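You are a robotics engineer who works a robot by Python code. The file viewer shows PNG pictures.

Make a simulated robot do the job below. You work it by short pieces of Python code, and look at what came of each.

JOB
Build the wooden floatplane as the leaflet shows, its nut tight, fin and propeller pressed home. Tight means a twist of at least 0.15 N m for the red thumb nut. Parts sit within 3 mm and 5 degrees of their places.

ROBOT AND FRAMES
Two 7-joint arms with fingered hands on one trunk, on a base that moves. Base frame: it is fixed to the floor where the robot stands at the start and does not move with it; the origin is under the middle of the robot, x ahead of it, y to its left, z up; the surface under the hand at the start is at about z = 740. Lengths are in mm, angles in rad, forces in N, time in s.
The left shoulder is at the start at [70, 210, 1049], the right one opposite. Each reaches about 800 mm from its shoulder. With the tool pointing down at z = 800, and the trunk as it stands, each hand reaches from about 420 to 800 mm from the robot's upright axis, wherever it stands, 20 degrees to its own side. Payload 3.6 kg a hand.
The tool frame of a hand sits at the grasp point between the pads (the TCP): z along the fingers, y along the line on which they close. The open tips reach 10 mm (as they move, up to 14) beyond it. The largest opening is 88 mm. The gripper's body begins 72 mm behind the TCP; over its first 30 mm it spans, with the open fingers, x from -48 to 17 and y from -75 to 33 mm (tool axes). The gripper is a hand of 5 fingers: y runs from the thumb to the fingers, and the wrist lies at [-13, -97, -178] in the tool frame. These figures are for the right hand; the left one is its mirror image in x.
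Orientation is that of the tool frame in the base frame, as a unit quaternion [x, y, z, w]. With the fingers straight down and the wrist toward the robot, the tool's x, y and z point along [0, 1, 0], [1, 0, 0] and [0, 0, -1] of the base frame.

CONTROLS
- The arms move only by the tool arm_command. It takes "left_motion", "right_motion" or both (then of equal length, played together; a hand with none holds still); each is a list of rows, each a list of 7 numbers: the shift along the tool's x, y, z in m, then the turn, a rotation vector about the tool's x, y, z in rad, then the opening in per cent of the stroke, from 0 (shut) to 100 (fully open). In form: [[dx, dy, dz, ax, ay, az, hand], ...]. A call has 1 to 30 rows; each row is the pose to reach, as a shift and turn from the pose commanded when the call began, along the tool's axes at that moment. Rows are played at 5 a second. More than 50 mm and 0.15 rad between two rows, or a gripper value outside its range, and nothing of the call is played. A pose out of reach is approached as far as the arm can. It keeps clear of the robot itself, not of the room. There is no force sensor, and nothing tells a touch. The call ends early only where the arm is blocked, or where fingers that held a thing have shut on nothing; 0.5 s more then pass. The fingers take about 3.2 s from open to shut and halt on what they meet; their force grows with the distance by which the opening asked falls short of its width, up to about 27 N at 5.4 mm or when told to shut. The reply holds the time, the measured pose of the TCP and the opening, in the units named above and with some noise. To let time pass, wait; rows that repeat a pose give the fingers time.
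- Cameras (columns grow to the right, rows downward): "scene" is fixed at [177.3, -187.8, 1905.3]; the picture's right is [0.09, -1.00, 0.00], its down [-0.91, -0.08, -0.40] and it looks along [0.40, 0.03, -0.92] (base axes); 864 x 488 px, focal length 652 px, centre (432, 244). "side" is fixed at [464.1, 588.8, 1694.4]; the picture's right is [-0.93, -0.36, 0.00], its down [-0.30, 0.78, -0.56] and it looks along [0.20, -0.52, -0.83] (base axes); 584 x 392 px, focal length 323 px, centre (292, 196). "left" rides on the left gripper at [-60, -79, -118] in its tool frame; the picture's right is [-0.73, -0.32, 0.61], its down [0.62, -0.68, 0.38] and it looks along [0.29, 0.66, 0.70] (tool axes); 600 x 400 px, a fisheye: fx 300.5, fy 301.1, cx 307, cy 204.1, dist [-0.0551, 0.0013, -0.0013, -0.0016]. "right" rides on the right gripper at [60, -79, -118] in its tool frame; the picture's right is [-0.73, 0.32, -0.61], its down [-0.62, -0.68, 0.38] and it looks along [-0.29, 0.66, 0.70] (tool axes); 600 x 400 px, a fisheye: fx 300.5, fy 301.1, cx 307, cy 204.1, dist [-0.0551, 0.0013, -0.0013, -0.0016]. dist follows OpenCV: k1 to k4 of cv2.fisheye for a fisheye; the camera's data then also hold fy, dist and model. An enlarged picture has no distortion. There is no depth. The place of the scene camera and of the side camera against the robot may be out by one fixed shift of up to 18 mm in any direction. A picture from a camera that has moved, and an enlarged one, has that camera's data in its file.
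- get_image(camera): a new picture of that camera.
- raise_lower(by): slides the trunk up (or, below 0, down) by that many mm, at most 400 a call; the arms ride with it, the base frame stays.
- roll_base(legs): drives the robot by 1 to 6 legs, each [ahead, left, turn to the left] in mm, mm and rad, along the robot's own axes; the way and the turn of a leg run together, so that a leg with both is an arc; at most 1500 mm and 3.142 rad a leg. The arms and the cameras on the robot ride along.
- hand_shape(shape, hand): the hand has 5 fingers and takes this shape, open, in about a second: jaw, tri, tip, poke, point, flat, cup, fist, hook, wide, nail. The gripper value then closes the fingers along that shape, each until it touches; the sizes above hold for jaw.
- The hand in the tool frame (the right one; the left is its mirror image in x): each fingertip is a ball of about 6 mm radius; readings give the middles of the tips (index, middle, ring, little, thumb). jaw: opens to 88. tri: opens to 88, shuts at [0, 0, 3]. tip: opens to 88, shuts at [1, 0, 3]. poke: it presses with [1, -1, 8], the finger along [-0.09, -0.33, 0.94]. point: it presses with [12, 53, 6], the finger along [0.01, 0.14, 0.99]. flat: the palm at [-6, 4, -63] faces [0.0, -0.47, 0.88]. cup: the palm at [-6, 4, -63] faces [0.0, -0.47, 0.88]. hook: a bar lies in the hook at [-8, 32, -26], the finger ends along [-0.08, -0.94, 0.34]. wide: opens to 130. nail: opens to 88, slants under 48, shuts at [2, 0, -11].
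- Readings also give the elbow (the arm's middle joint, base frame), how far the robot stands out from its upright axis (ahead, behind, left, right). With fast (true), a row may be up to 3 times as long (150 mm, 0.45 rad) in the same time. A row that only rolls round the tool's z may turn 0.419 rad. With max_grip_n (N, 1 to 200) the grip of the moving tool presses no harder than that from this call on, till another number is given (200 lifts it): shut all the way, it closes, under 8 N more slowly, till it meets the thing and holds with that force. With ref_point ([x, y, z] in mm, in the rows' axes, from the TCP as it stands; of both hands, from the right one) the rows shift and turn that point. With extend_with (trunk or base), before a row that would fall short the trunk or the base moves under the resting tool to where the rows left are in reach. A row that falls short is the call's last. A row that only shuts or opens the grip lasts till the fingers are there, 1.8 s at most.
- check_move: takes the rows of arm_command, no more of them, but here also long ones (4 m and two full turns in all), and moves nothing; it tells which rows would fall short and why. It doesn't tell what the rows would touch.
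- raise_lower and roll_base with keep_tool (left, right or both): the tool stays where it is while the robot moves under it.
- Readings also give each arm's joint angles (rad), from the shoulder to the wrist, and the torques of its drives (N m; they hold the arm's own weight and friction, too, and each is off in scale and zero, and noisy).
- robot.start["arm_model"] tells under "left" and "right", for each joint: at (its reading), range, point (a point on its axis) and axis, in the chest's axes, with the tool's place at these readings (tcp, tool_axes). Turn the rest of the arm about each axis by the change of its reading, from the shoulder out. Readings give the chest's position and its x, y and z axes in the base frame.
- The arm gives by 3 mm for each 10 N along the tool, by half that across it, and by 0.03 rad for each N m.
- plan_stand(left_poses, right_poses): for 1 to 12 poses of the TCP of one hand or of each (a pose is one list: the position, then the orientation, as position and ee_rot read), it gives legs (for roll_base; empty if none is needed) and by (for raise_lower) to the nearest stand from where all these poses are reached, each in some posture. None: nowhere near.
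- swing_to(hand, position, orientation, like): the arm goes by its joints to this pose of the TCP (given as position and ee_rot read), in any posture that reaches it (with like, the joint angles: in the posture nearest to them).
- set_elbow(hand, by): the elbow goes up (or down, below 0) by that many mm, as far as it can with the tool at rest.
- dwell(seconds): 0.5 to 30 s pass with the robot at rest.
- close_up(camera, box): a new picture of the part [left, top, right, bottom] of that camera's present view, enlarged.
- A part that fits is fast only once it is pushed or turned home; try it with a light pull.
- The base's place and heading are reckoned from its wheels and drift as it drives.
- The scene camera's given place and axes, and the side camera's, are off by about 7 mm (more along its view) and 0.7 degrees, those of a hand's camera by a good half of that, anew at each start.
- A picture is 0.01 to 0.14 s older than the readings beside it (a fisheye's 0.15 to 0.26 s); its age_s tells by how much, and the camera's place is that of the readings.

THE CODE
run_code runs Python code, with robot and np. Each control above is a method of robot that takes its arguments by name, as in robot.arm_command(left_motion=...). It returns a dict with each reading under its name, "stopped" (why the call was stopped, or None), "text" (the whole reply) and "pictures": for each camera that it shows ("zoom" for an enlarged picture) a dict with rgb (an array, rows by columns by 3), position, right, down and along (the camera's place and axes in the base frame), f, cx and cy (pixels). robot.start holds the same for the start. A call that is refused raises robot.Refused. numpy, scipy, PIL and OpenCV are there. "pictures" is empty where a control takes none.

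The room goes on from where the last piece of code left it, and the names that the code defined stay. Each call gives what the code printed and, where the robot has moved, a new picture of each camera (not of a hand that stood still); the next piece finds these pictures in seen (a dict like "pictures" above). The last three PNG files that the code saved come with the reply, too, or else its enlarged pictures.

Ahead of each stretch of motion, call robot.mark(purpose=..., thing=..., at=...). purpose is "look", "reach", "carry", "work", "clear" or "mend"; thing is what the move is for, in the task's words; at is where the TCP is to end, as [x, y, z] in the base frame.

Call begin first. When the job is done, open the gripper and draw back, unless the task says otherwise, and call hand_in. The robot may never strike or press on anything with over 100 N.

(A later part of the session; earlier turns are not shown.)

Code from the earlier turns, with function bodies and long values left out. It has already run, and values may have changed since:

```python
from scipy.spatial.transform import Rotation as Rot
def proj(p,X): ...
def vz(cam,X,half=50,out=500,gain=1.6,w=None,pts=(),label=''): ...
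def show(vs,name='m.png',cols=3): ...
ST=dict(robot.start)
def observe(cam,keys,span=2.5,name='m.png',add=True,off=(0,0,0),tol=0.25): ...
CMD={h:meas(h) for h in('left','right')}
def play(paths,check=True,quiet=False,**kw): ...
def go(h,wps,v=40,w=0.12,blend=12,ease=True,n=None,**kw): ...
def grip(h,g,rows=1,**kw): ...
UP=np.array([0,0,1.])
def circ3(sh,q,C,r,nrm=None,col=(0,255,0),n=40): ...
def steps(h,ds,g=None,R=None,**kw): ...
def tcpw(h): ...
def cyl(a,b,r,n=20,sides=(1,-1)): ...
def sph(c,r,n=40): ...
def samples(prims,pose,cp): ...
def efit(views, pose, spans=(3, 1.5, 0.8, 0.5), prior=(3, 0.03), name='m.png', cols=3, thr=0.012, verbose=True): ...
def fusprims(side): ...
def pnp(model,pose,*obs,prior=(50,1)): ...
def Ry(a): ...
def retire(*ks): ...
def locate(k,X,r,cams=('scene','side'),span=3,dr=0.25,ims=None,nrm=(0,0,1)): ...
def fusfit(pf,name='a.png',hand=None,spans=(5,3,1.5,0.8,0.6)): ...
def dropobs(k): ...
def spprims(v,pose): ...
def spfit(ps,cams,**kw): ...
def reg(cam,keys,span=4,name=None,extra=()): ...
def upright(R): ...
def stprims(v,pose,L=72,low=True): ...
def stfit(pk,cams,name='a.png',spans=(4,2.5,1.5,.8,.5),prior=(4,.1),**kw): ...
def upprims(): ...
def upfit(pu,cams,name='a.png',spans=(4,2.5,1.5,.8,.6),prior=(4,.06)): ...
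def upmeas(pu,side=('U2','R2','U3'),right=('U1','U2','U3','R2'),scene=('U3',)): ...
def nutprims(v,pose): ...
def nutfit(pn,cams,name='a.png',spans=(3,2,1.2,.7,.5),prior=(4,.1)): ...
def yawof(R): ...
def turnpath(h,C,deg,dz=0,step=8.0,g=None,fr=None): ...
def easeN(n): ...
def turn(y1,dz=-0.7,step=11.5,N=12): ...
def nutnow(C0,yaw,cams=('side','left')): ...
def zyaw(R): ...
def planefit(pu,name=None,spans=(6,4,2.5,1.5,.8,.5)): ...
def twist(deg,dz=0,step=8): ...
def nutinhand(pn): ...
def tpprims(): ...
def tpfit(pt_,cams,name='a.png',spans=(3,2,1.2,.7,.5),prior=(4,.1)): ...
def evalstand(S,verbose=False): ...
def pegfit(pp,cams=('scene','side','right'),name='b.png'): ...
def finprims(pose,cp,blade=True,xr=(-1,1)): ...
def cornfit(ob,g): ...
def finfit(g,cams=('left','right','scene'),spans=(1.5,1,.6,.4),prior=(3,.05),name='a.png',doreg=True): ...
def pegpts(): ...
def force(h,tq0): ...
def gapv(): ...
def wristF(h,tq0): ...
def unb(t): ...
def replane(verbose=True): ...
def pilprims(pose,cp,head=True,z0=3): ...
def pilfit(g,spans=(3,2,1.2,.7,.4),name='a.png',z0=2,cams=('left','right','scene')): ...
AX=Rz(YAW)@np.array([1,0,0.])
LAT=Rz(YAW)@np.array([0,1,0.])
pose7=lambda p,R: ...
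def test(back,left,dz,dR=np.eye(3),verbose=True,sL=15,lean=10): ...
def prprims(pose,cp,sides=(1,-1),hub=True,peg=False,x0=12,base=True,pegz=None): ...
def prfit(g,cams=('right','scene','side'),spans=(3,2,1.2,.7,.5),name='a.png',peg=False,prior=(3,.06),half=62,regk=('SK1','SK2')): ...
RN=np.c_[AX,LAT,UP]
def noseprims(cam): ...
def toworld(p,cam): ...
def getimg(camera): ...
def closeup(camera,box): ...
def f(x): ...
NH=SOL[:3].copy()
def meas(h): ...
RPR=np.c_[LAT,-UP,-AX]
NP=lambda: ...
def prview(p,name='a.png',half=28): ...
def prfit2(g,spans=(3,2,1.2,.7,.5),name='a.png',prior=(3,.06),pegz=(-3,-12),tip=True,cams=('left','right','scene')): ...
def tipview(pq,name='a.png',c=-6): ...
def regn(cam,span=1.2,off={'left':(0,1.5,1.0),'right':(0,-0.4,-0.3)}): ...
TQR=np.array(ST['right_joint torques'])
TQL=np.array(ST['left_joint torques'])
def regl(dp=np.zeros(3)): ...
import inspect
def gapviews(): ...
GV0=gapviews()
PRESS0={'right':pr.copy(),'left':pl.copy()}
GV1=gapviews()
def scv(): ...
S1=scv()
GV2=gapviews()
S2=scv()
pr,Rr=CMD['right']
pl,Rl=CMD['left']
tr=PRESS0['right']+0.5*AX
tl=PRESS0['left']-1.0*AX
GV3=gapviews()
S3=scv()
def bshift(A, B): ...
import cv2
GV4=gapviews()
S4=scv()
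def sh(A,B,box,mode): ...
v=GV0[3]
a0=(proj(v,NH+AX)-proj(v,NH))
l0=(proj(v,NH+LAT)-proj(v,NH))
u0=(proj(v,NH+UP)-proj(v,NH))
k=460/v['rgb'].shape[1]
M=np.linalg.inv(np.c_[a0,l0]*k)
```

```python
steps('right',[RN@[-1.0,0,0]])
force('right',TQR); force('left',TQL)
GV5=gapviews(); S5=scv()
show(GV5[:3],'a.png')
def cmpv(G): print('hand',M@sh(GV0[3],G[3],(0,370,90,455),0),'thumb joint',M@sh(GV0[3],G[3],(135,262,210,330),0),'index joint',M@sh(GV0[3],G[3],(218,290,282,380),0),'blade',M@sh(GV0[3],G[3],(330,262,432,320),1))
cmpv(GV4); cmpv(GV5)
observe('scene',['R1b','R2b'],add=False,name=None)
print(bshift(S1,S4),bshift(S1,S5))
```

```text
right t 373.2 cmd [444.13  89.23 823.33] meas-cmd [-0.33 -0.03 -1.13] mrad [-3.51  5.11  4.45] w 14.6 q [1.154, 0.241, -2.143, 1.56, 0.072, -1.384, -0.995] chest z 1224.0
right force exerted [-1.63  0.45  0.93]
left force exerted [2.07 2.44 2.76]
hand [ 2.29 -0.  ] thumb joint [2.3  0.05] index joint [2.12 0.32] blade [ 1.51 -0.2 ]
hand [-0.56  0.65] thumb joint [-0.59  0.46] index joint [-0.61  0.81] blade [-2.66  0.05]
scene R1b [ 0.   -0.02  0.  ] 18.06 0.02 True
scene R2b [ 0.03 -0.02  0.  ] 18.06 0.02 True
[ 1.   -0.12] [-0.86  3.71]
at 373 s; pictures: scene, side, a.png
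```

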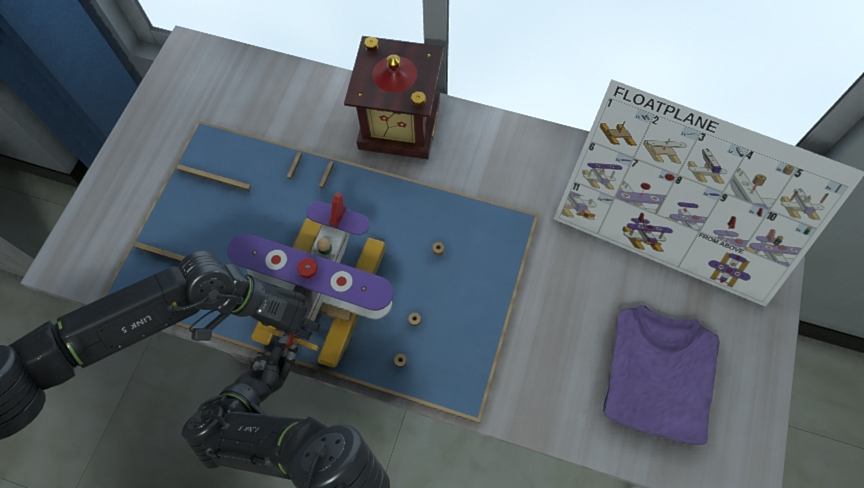

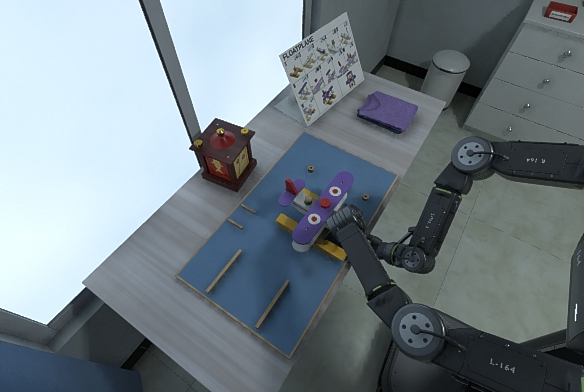

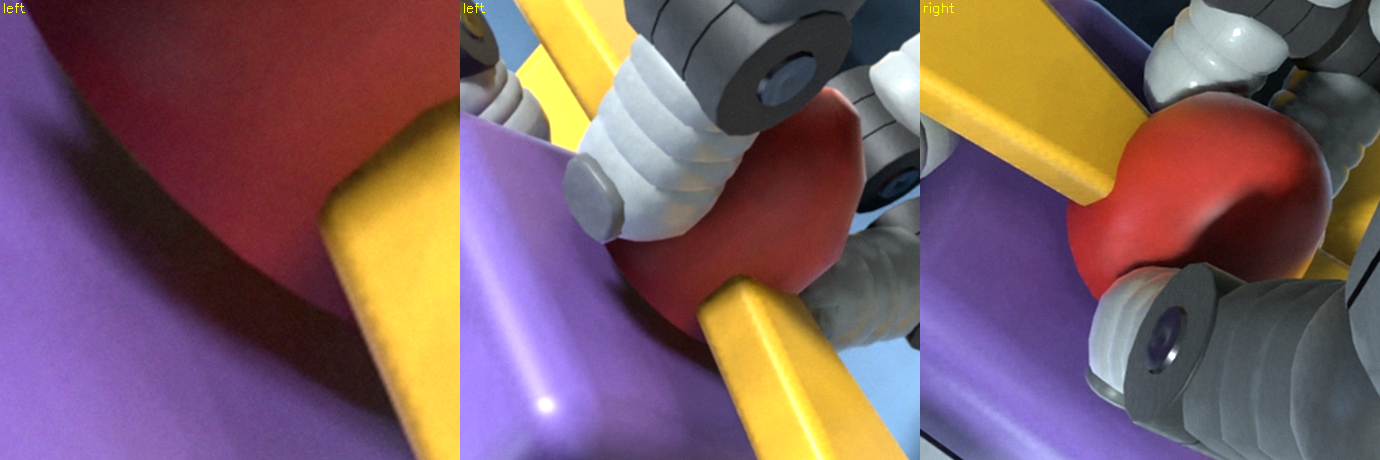

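```python
import io,contextlib
reg('right',['SK1','SK2'])
g=(NH+RN@[-3,-0.5,0],RPR)
pq=prfit2(g,(2.5,1.5,1.0,.6,.5),cams=('right','scene'),tip=False,pegz=None,name='a.png')
T,Rt=tcpw('right')
tips=[T+Rt@np.array(t) for t in ST['right_fingertips']]
for n,t in zip('index middle ring little thumb'.split(),tips): print(n,(t-NH)@RN,'rel hub',(t-pq[0])@RN)
V=[vz('right',NH+RN@[-6,0,-2],34,620,gain=2.6,w=160),vz('scene',NH+RN@[-10,0,0],34,620,gain=2.0),vz('left',NH+RN@[-6,0,-2],34,620,gain=2.8,w=160)]
for v in V:
    for i in (0,1,4):
        d=tips[i]-v['position']; circ3(v['show'],v,tips[i],6,d/np.linalg.norm(d),n=40)
    for z in (-14,-16,-18,-20):
        for l in np.arange(-18,19,2): circ3(v['show'],v,NH+RN@[0,l,z],0.05,AX,n=3,col=(255,0,0))
show(V,'b.png')
```

```text
reg right [-1.15 -0.34 -2.01  0.78 -3.21 -0.94] SK1:0.06 SK2:0.08
base [-2.97 -0.23  0.07] tip [11.02 -0.36 -0.31] rot err (about AX,LAT,UP) [ 0.15  1.56 -0.53]
right registered true-cmd [-0.86 -1.36 -0.76] [-6.81  3.75  2.03]
index [ -8.06  -6.84 -13.15] rel hub [ -5.09  -6.6  -13.22]
middle [ -8.86   7.28 -13.37] rel hub [ -5.88   7.51 -13.43]
ring [-67.26  23.39  -2.29] rel hub [-64.29  23.63  -2.36]
little [-71.02  33.05  -2.56] rel hub [-68.04  33.29  -2.63]
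thumb [-11.16   1.42  12.99] rel hub [-8.19  1.66 12.92]
at 373 s; pictures: a.png, b.png
```

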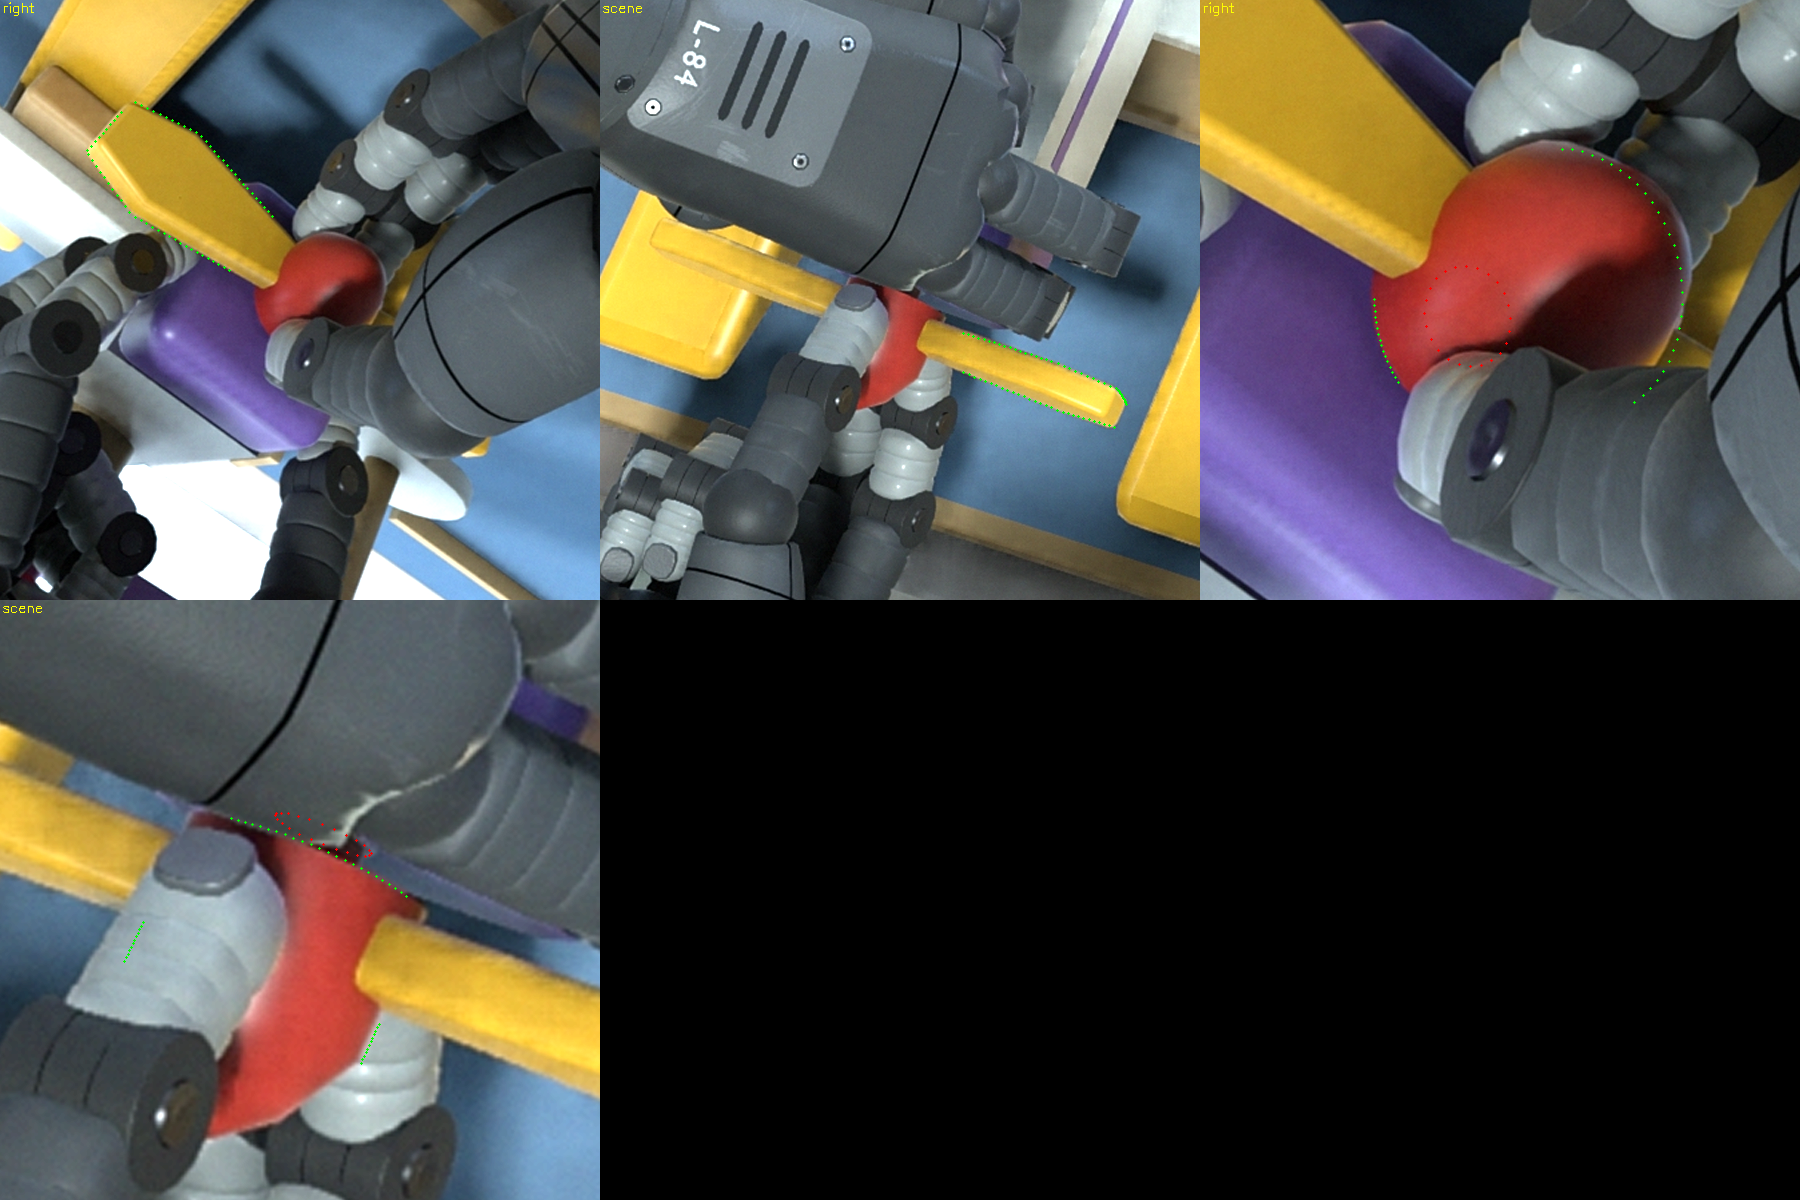

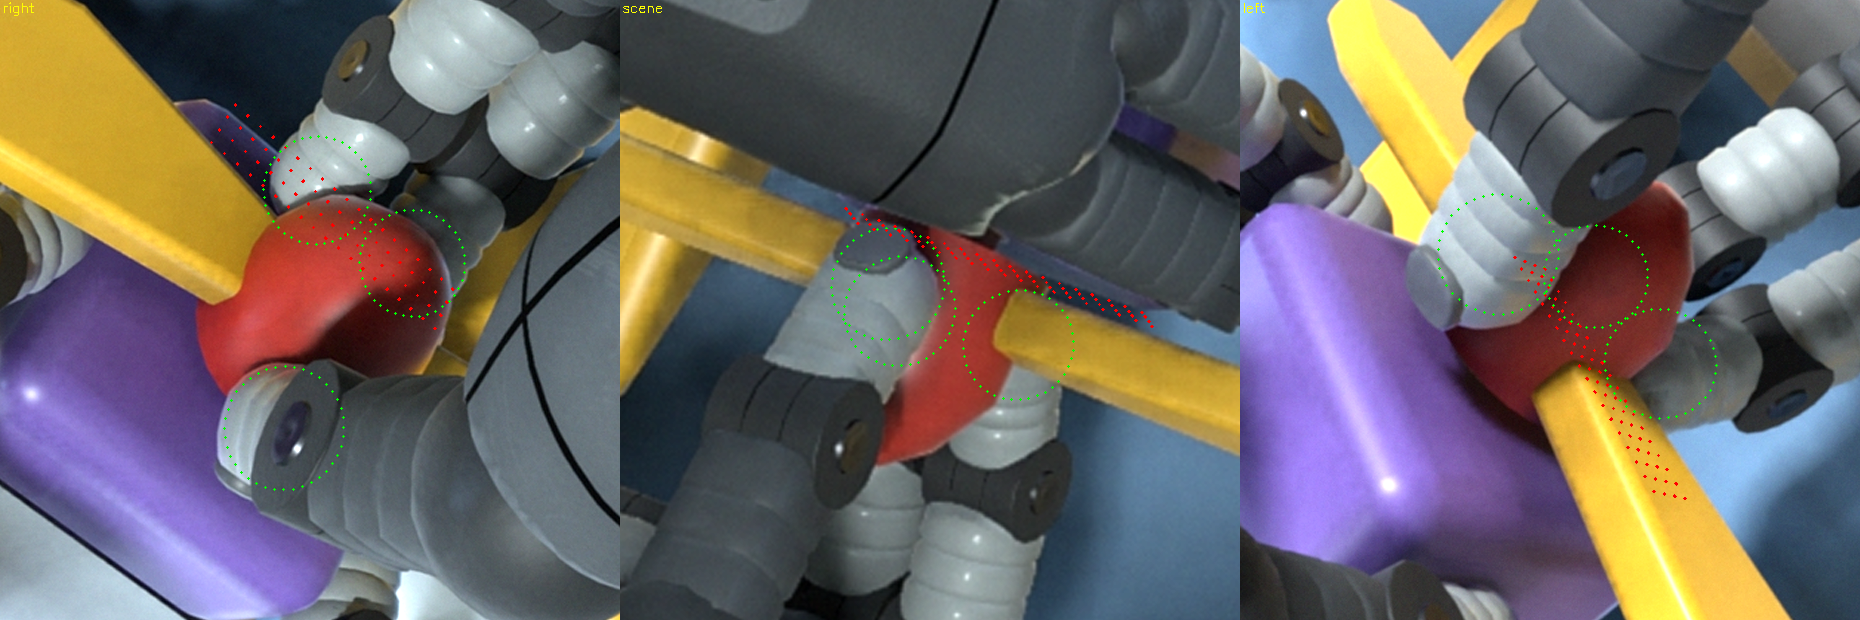

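```python
pr,Rr=CMD['right']; tgt=pr+RN@[-5.3,0,0]
robot.mark(purpose='mend',thing='propeller',at=list(tgt))
play({'right':[(pr,Rr,34),(pr+RN@[-2.7,0,0],Rr,34),(tgt,Rr,34)]},max_grip_n=4)
force('right',TQR)
reg('right',['SK1','SK2'])
pq=prfit2(pq,(2.5,1.5,1.0,.6,.5),cams=('right','scene'),tip=False,pegz=None,name='a.png')
T,Rt=tcpw('right')
tips=[T+Rt@np.array(t) for t in ST['right_fingertips']]
for n,t in zip('index middle ring little thumb'.split(),tips): print(n,(t-NH)@RN,'rel hub',(t-pq[0])@RN)
V=[vz('right',NH+RN@[-6,0,-2],34,620,gain=2.6,w=160),vz('scene',NH+RN@[-10,0,0],34,620,gain=2.0),vz('left',NH+RN@[-6,0,-2],34,620,gain=2.8,w=160)]
show(V,'b.png')
```

```text
right t 375.2 cmd [439.    90.56 823.33] meas-cmd [ 0.1   1.44 -1.63] mrad [-3.48  5.    2.2 ] w 30.6 q [1.148, 0.243, -2.145, 1.573, 0.065, -1.401, -0.99] chest z 1224.0
right force exerted [-1.83  0.79  1.05]
reg right [-1.02 -0.51 -1.01  1.32 -2.42 -0.05] SK1:0.02 SK2:0.01
base [-3.38 -0.77 -0.05] tip [10.62 -0.85 -0.4 ] rot err (about AX,LAT,UP) [-0.13  1.43 -0.35]
right registered true-cmd [-1.25 -0.76 -0.65] [-5.81  2.51  0.34]
index [-14.39  -8.24 -21.24] rel hub [-11.01  -7.47 -21.18]
middle [-12.58   7.11 -22.09] rel hub [ -9.2    7.88 -22.03]
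ring [-65.96  23.34   0.68] rel hub [-62.58  24.11   0.73]
little [-70.61  33.19  -0.76] rel hub [-67.23  33.95  -0.71]
thumb [-18.02   1.7   21.06] rel hub [-14.64   2.47  21.11]
at 375 s; pictures: scene, right, side, a.png, b.png
```

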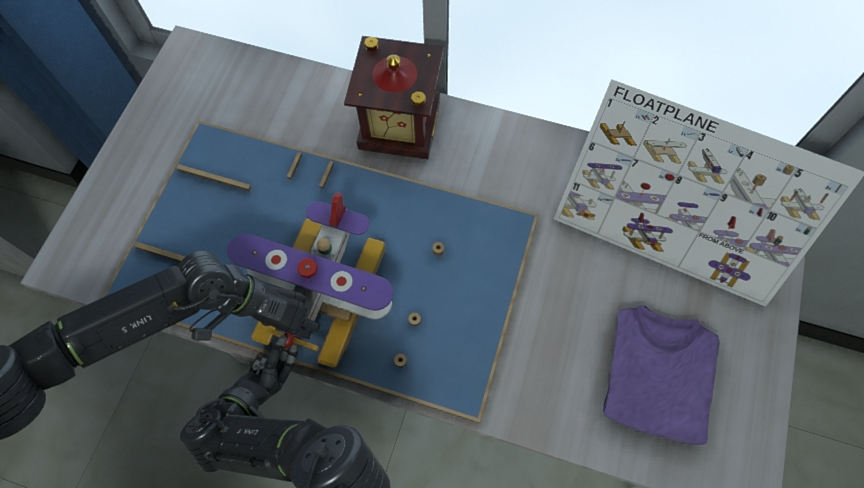

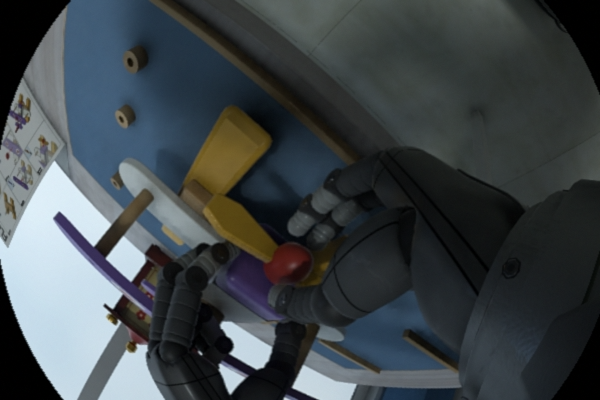

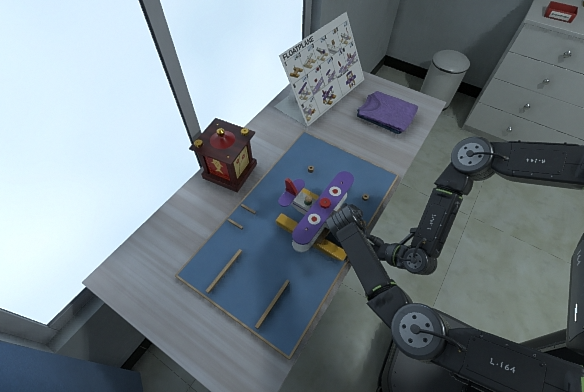

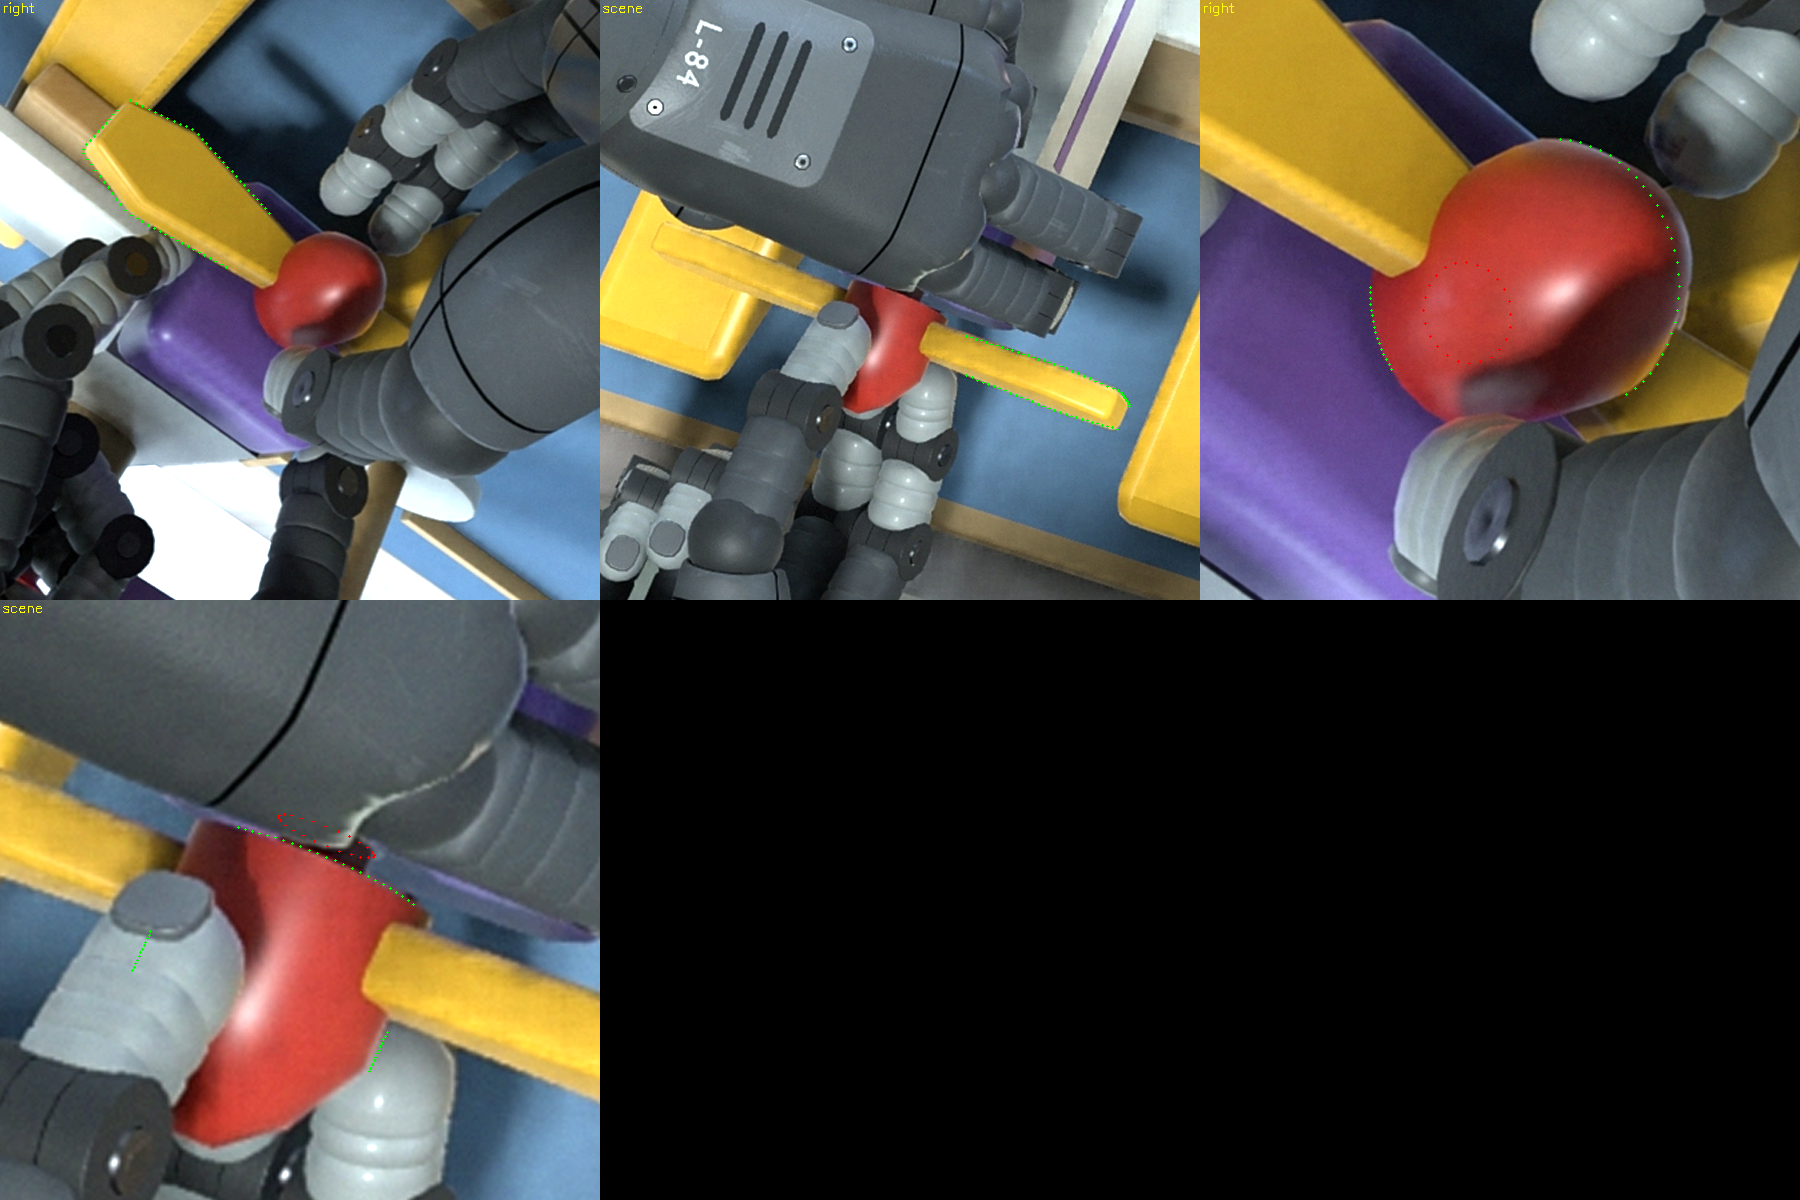

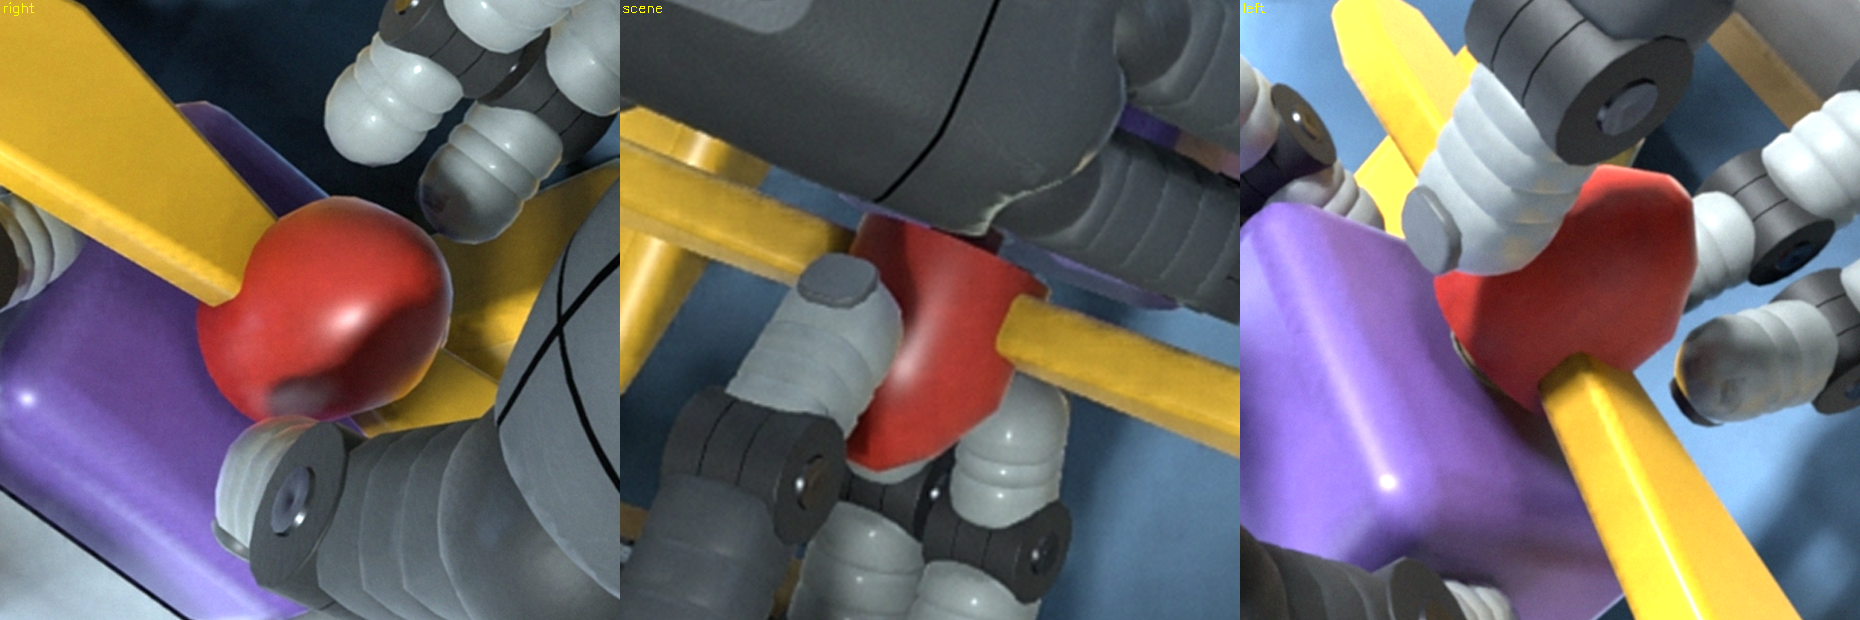

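```python
grip('right',0,max_grip_n=16)
force('right',TQR)
def prlook(name='b.png'):
    global pq
    reg('right',['SK1','SK2'])
    pq=prfit2(pq,(2.5,1.5,1.0,.6,.5),cams=('right','scene'),tip=False,pegz=None,name=None)
    T,Rt=tcpw('right')
    tips=[T+Rt@np.array(t) for t in ST['right_fingertips']]
    print([(n,np.round((tips[i]-pq[0])@RN,1).tolist()) for n,i in (('index',0),('middle',1),('thumb',4))])
    V=[vz('right',NH+RN@[-8,0,-2],34,620,gain=2.6,w=160),vz('scene',NH+RN@[-12,0,0],34,620,gain=2.0),vz('left',NH+RN@[-8,0,-2],34,620,gain=2.8,w=160)]
    for v in V[:2]: circ3(v['show'],v,pq[0]+0.5*pq[1][:,2],11,pq[1][:,2],n=50,col=(0,255,255))
    show(V,name)
prlook()
```

```text
right t 376.8 cmd [439.    90.56 823.33] meas-cmd [ 1.    1.84 -1.33] mrad [-5.95  1.38  2.48] w 13.4 q [1.148, 0.241, -2.143, 1.573, 0.065, -1.401, -0.991] chest z 1224.0
right force exerted [-1.25  0.08 -0.41]
reg right [-1.26  0.05 -1.44  0.2  -3.25 -1.14] SK1:0.05 SK2:0.04
base [-1.97 -1.21  0.08] tip [11.99 -1.06 -0.87] rot err (about AX,LAT,UP) [1.91 3.89 0.53]
right registered true-cmd [-0.96 -1.   -0.88] [-6.24  0.02  1.21]
[('index', [-12.6, -6.9, -12.8]), ('middle', [-11.8, 8.6, -11.3]), ('thumb', [-14.9, 2.2, 13.1])]
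at 377 s; pictures: scene, right, side, b.png
```

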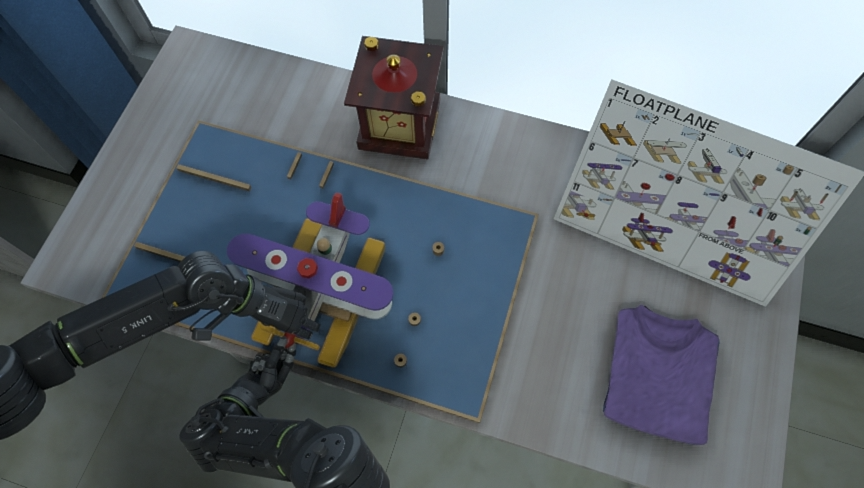

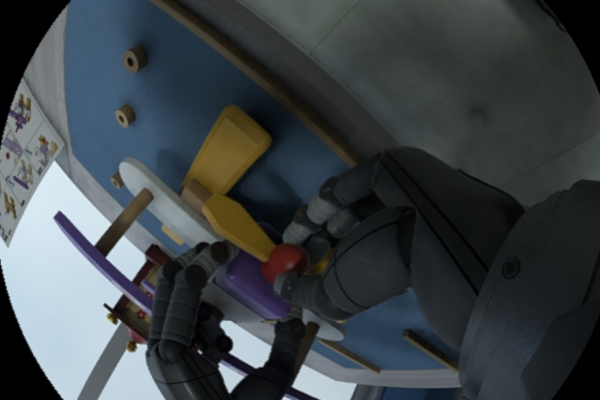

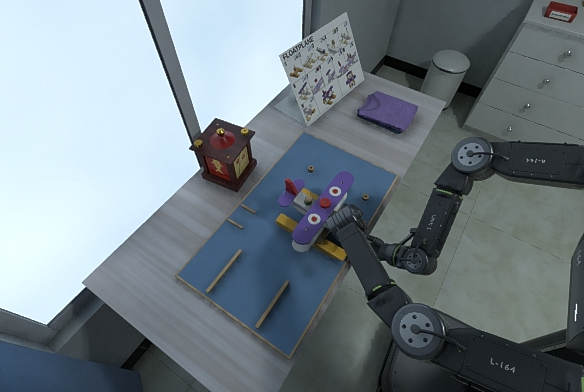

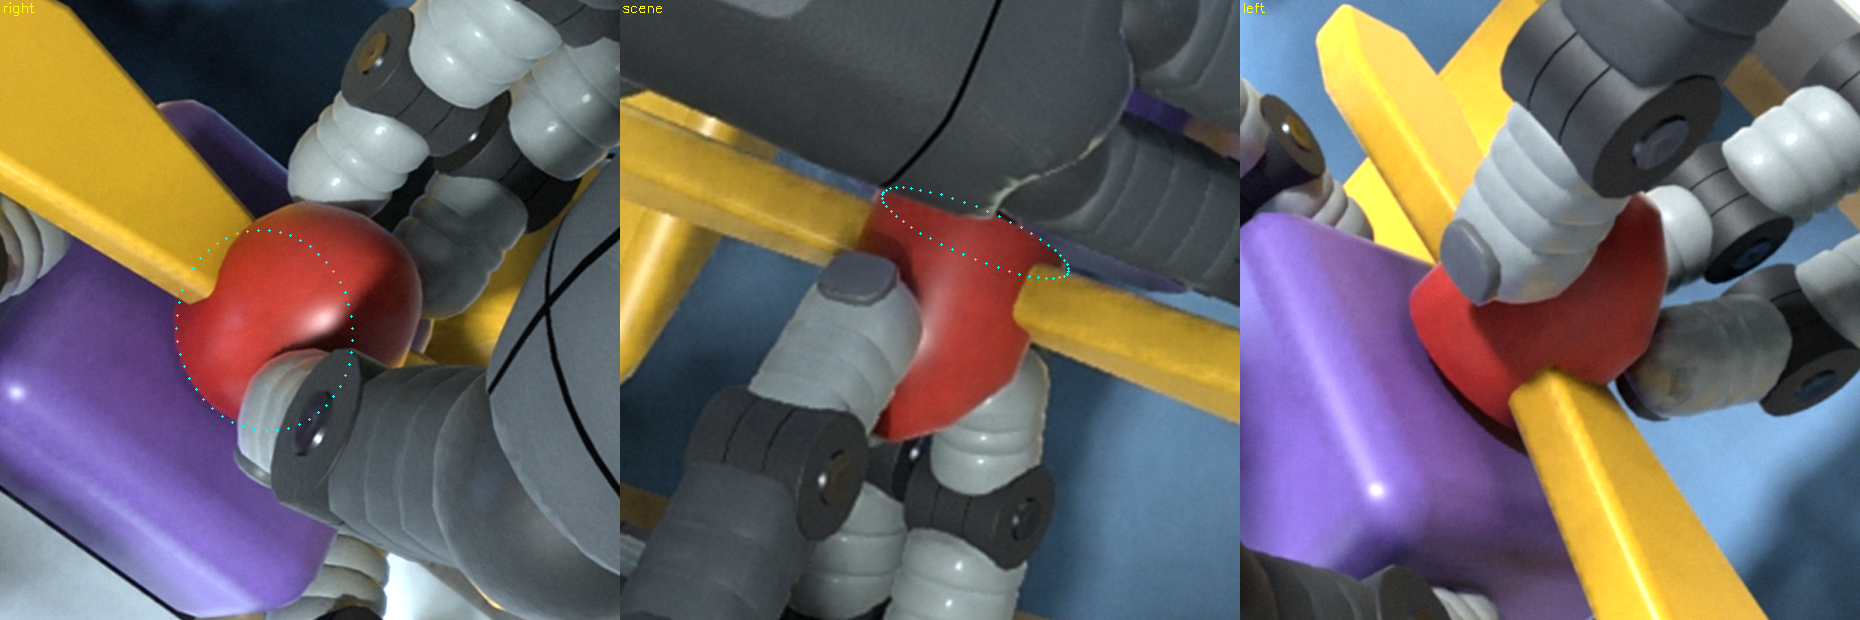

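```python
pr,Rr=CMD['right']
R2=Rot.from_rotvec(RN@np.radians([-1.5,-1.5,0])).as_matrix()@Rr
tgt=pr+RN@[-7.3,0.3,-0.5]
robot.mark(purpose='mend',thing='propeller',at=list(tgt))
go('right',[(tgt,R2,0)],n=3)
force('right',TQR)
pq=(pq[0]-7*AX,pq[1])
prlook()
```

```text
right t 378.0 cmd [432.01  92.68 822.83] meas-cmd [-0.41  1.82 -0.73] mrad [-1.31  4.53 -1.51] w 12.7 q [1.288, 0.099, -2.389, 1.574, 0.216, -1.419, -0.782] chest z 1223.5
right force exerted [ 0.74 -1.19 -0.34]
reg right [-0.56 -0.67 -1.26  0.93 -2.69  0.08] SK1:0.05 SK2:0.06
base [-8.49 -0.91  0.07] tip [ 5.48 -0.86 -0.81] rot err (about AX,LAT,UP) [-0.89  3.61  0.24]
right registered true-cmd [-1.13 -0.24 -0.79] [-3.8   3.45 -0.9 ]
[('index', [-12.9, -5.7, -12.1]), ('middle', [-12.7, 9.1, -11.7]), ('thumb', [-16.3, 3.3, 12.7])]
at 378 s; pictures: scene, right, side, b.png
```

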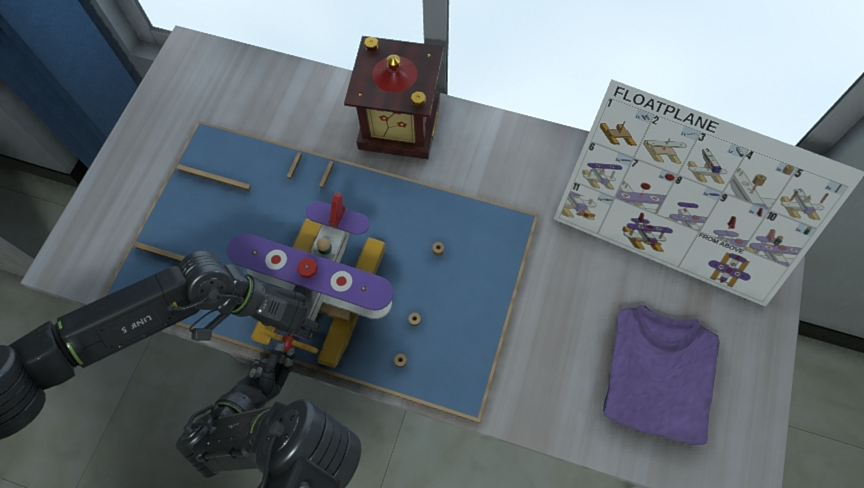

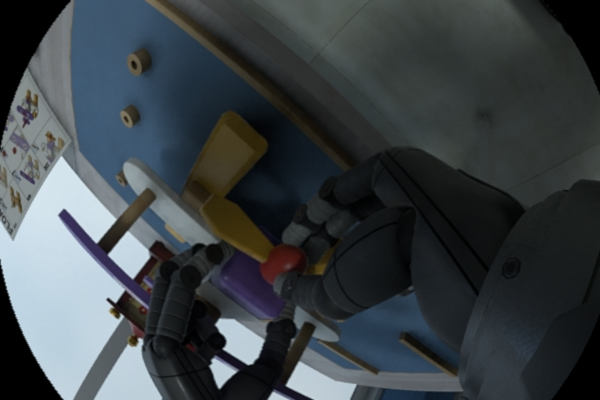

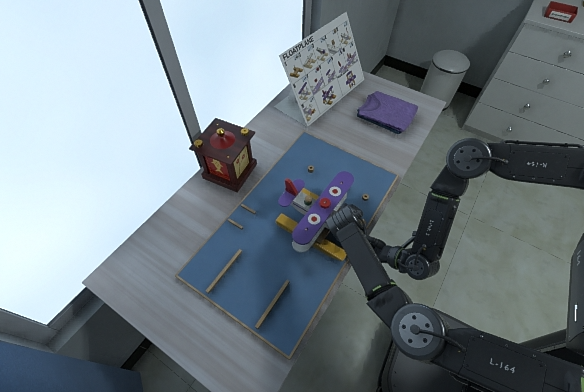

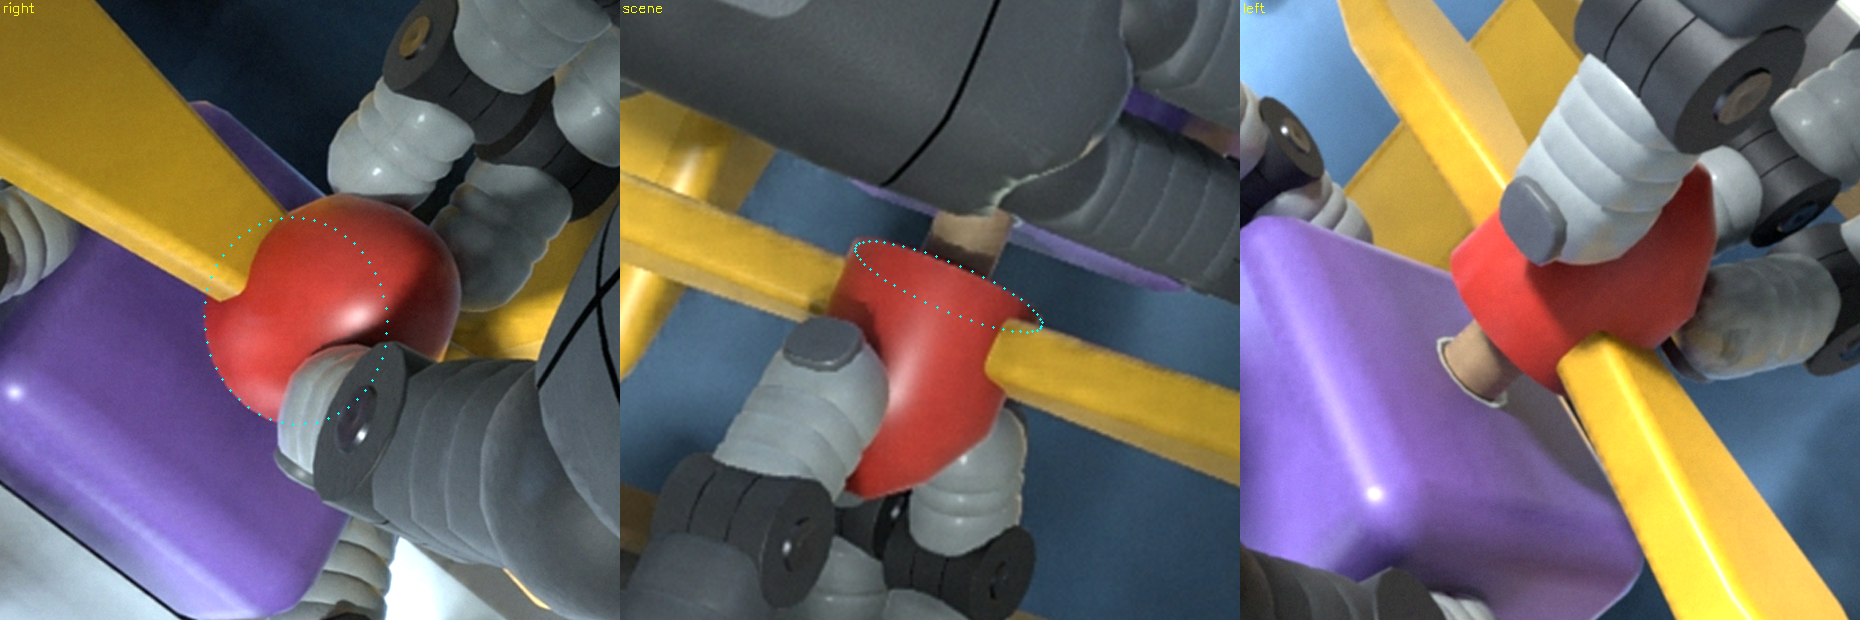

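```python
TQB=np.array(ST['right_joint torques']); QB=np.array(ST['right_joint angles'])
robot.mark(purpose='work',thing='propeller',at=list(CMD['right'][0]+16*AX))
steps('right',[RN@[2,0,-0.2],RN@[4.8,0,-0.4],RN@[7,0,-0.4]])
force('right',TQB); TQF=np.array(ST['right_joint torques']); TQL2=np.array(ST['left_joint torques']); force('left',TQL)
pq=(pq[0]+6*AX,pq[1])
prlook()
observe('scene',['R1b','R2b'],add=False,name=None)
```

```text
right t 379.2 cmd [438.78  90.93 822.43] meas-cmd [-0.68  1.77  0.37] mrad [0.75 6.38 2.48] w 9.4 q [1.236, 0.152, -2.3, 1.557, 0.154, -1.414, -0.867] chest z 1224.0
right force exerted [ 1.91 -1.68  1.92]
left force exerted [-0.13  4.22  3.7 ]
reg right [-0.86 -0.97 -1.6   1.85 -2.5   0.06] SK1:0.02 SK2:0.05
base [-2.36 -1.99  2.2 ] tip [11.63 -2.28  2.31] rot err (about AX,LAT,UP) [-3.72 -0.42 -1.21]
right registered true-cmd [-2.3   0.17 -0.93] [-1.88  4.21  0.97]
[('index', [-13.4, -3.3, -13.2]), ('middle', [-13.5, 11.2, -13.0]), ('thumb', [-17.2, 5.9, 6.7])]
scene R1b [1.55 0.37 0.  ] 18.06 0.01 True
scene R2b [1.29 0.44 0.  ] 18.07 0.02 True
at 379 s; pictures: scene, right, side, b.png
```

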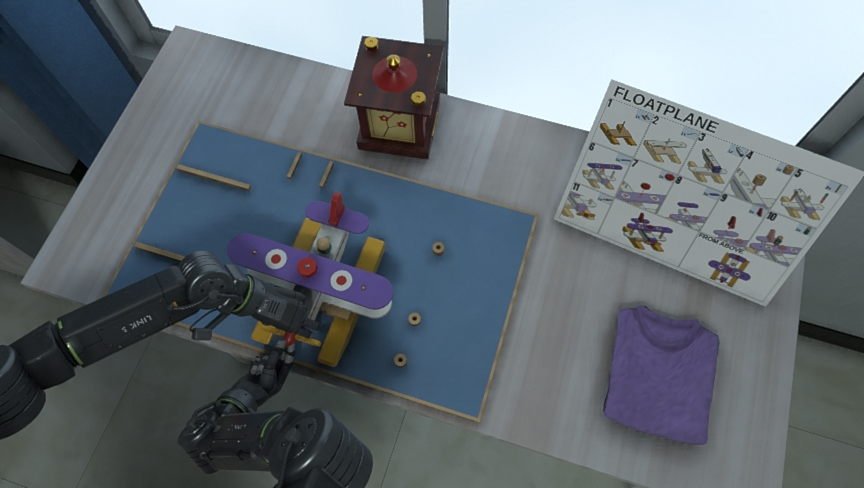

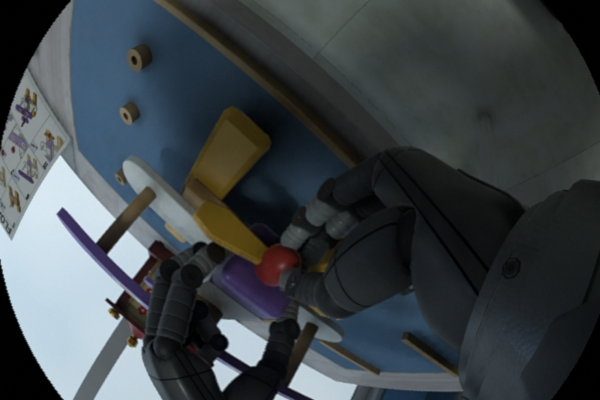

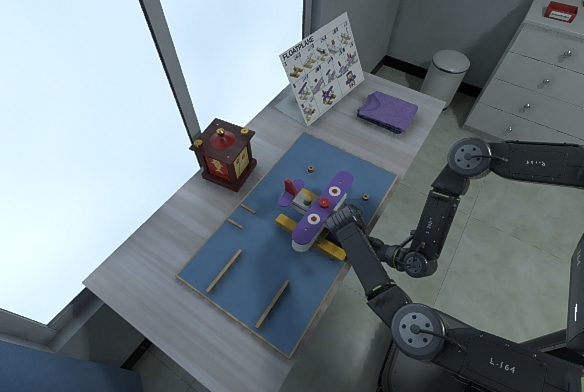

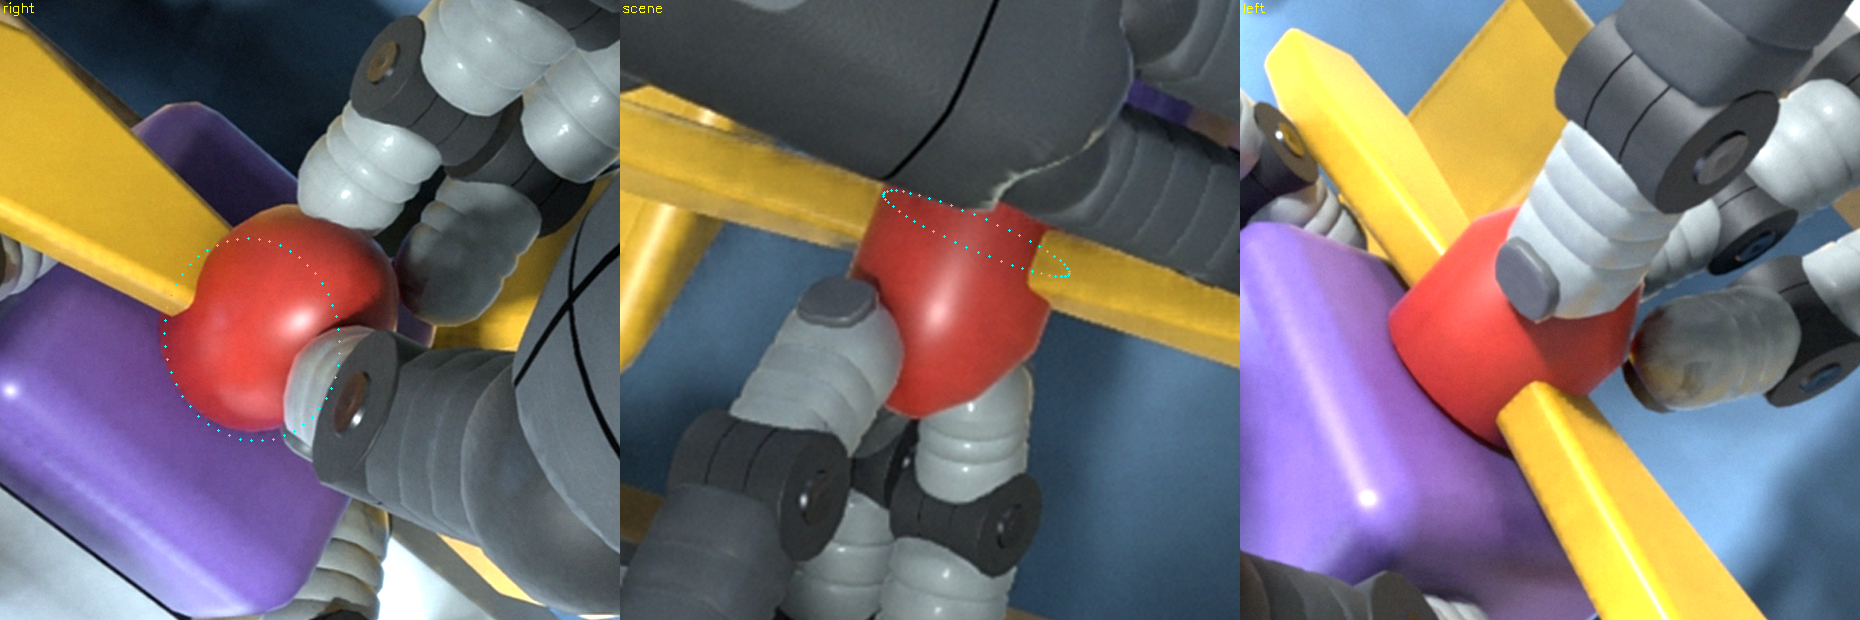

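```python
pq=(NH+RN@[0,-1,2],RPR)
reg('right',['SK1','SK2'])
pq=prfit2(pq,(3,2,1.5,1.0,.6,.5),cams=('right','scene'),tip=False,pegz=None,name='a.png')
GV6=gapviews(); show(GV6[:3],'b.png')
observe('side',['R1b','R2b'],add=False,name=None)
print(ST['right_fingertips'],ST['left_fingertips'])
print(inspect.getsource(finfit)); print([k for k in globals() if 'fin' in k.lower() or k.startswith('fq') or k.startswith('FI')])
```

```text
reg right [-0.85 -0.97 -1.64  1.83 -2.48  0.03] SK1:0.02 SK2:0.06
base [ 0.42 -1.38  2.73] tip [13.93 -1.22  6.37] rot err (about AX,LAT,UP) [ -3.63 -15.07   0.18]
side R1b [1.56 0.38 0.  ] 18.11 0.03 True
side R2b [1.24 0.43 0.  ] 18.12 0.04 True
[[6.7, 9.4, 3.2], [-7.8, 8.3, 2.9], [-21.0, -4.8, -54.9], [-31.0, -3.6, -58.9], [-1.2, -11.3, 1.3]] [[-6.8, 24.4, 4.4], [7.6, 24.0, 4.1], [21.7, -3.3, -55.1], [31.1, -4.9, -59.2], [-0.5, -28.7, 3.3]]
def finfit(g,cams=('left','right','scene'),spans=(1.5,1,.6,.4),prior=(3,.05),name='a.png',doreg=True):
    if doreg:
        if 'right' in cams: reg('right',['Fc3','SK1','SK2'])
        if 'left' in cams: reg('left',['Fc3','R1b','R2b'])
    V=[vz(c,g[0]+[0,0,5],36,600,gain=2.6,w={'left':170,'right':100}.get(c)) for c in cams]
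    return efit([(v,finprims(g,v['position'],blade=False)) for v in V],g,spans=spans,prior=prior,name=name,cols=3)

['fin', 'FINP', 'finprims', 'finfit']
at 379 s; pictures: a.png, b.png
```

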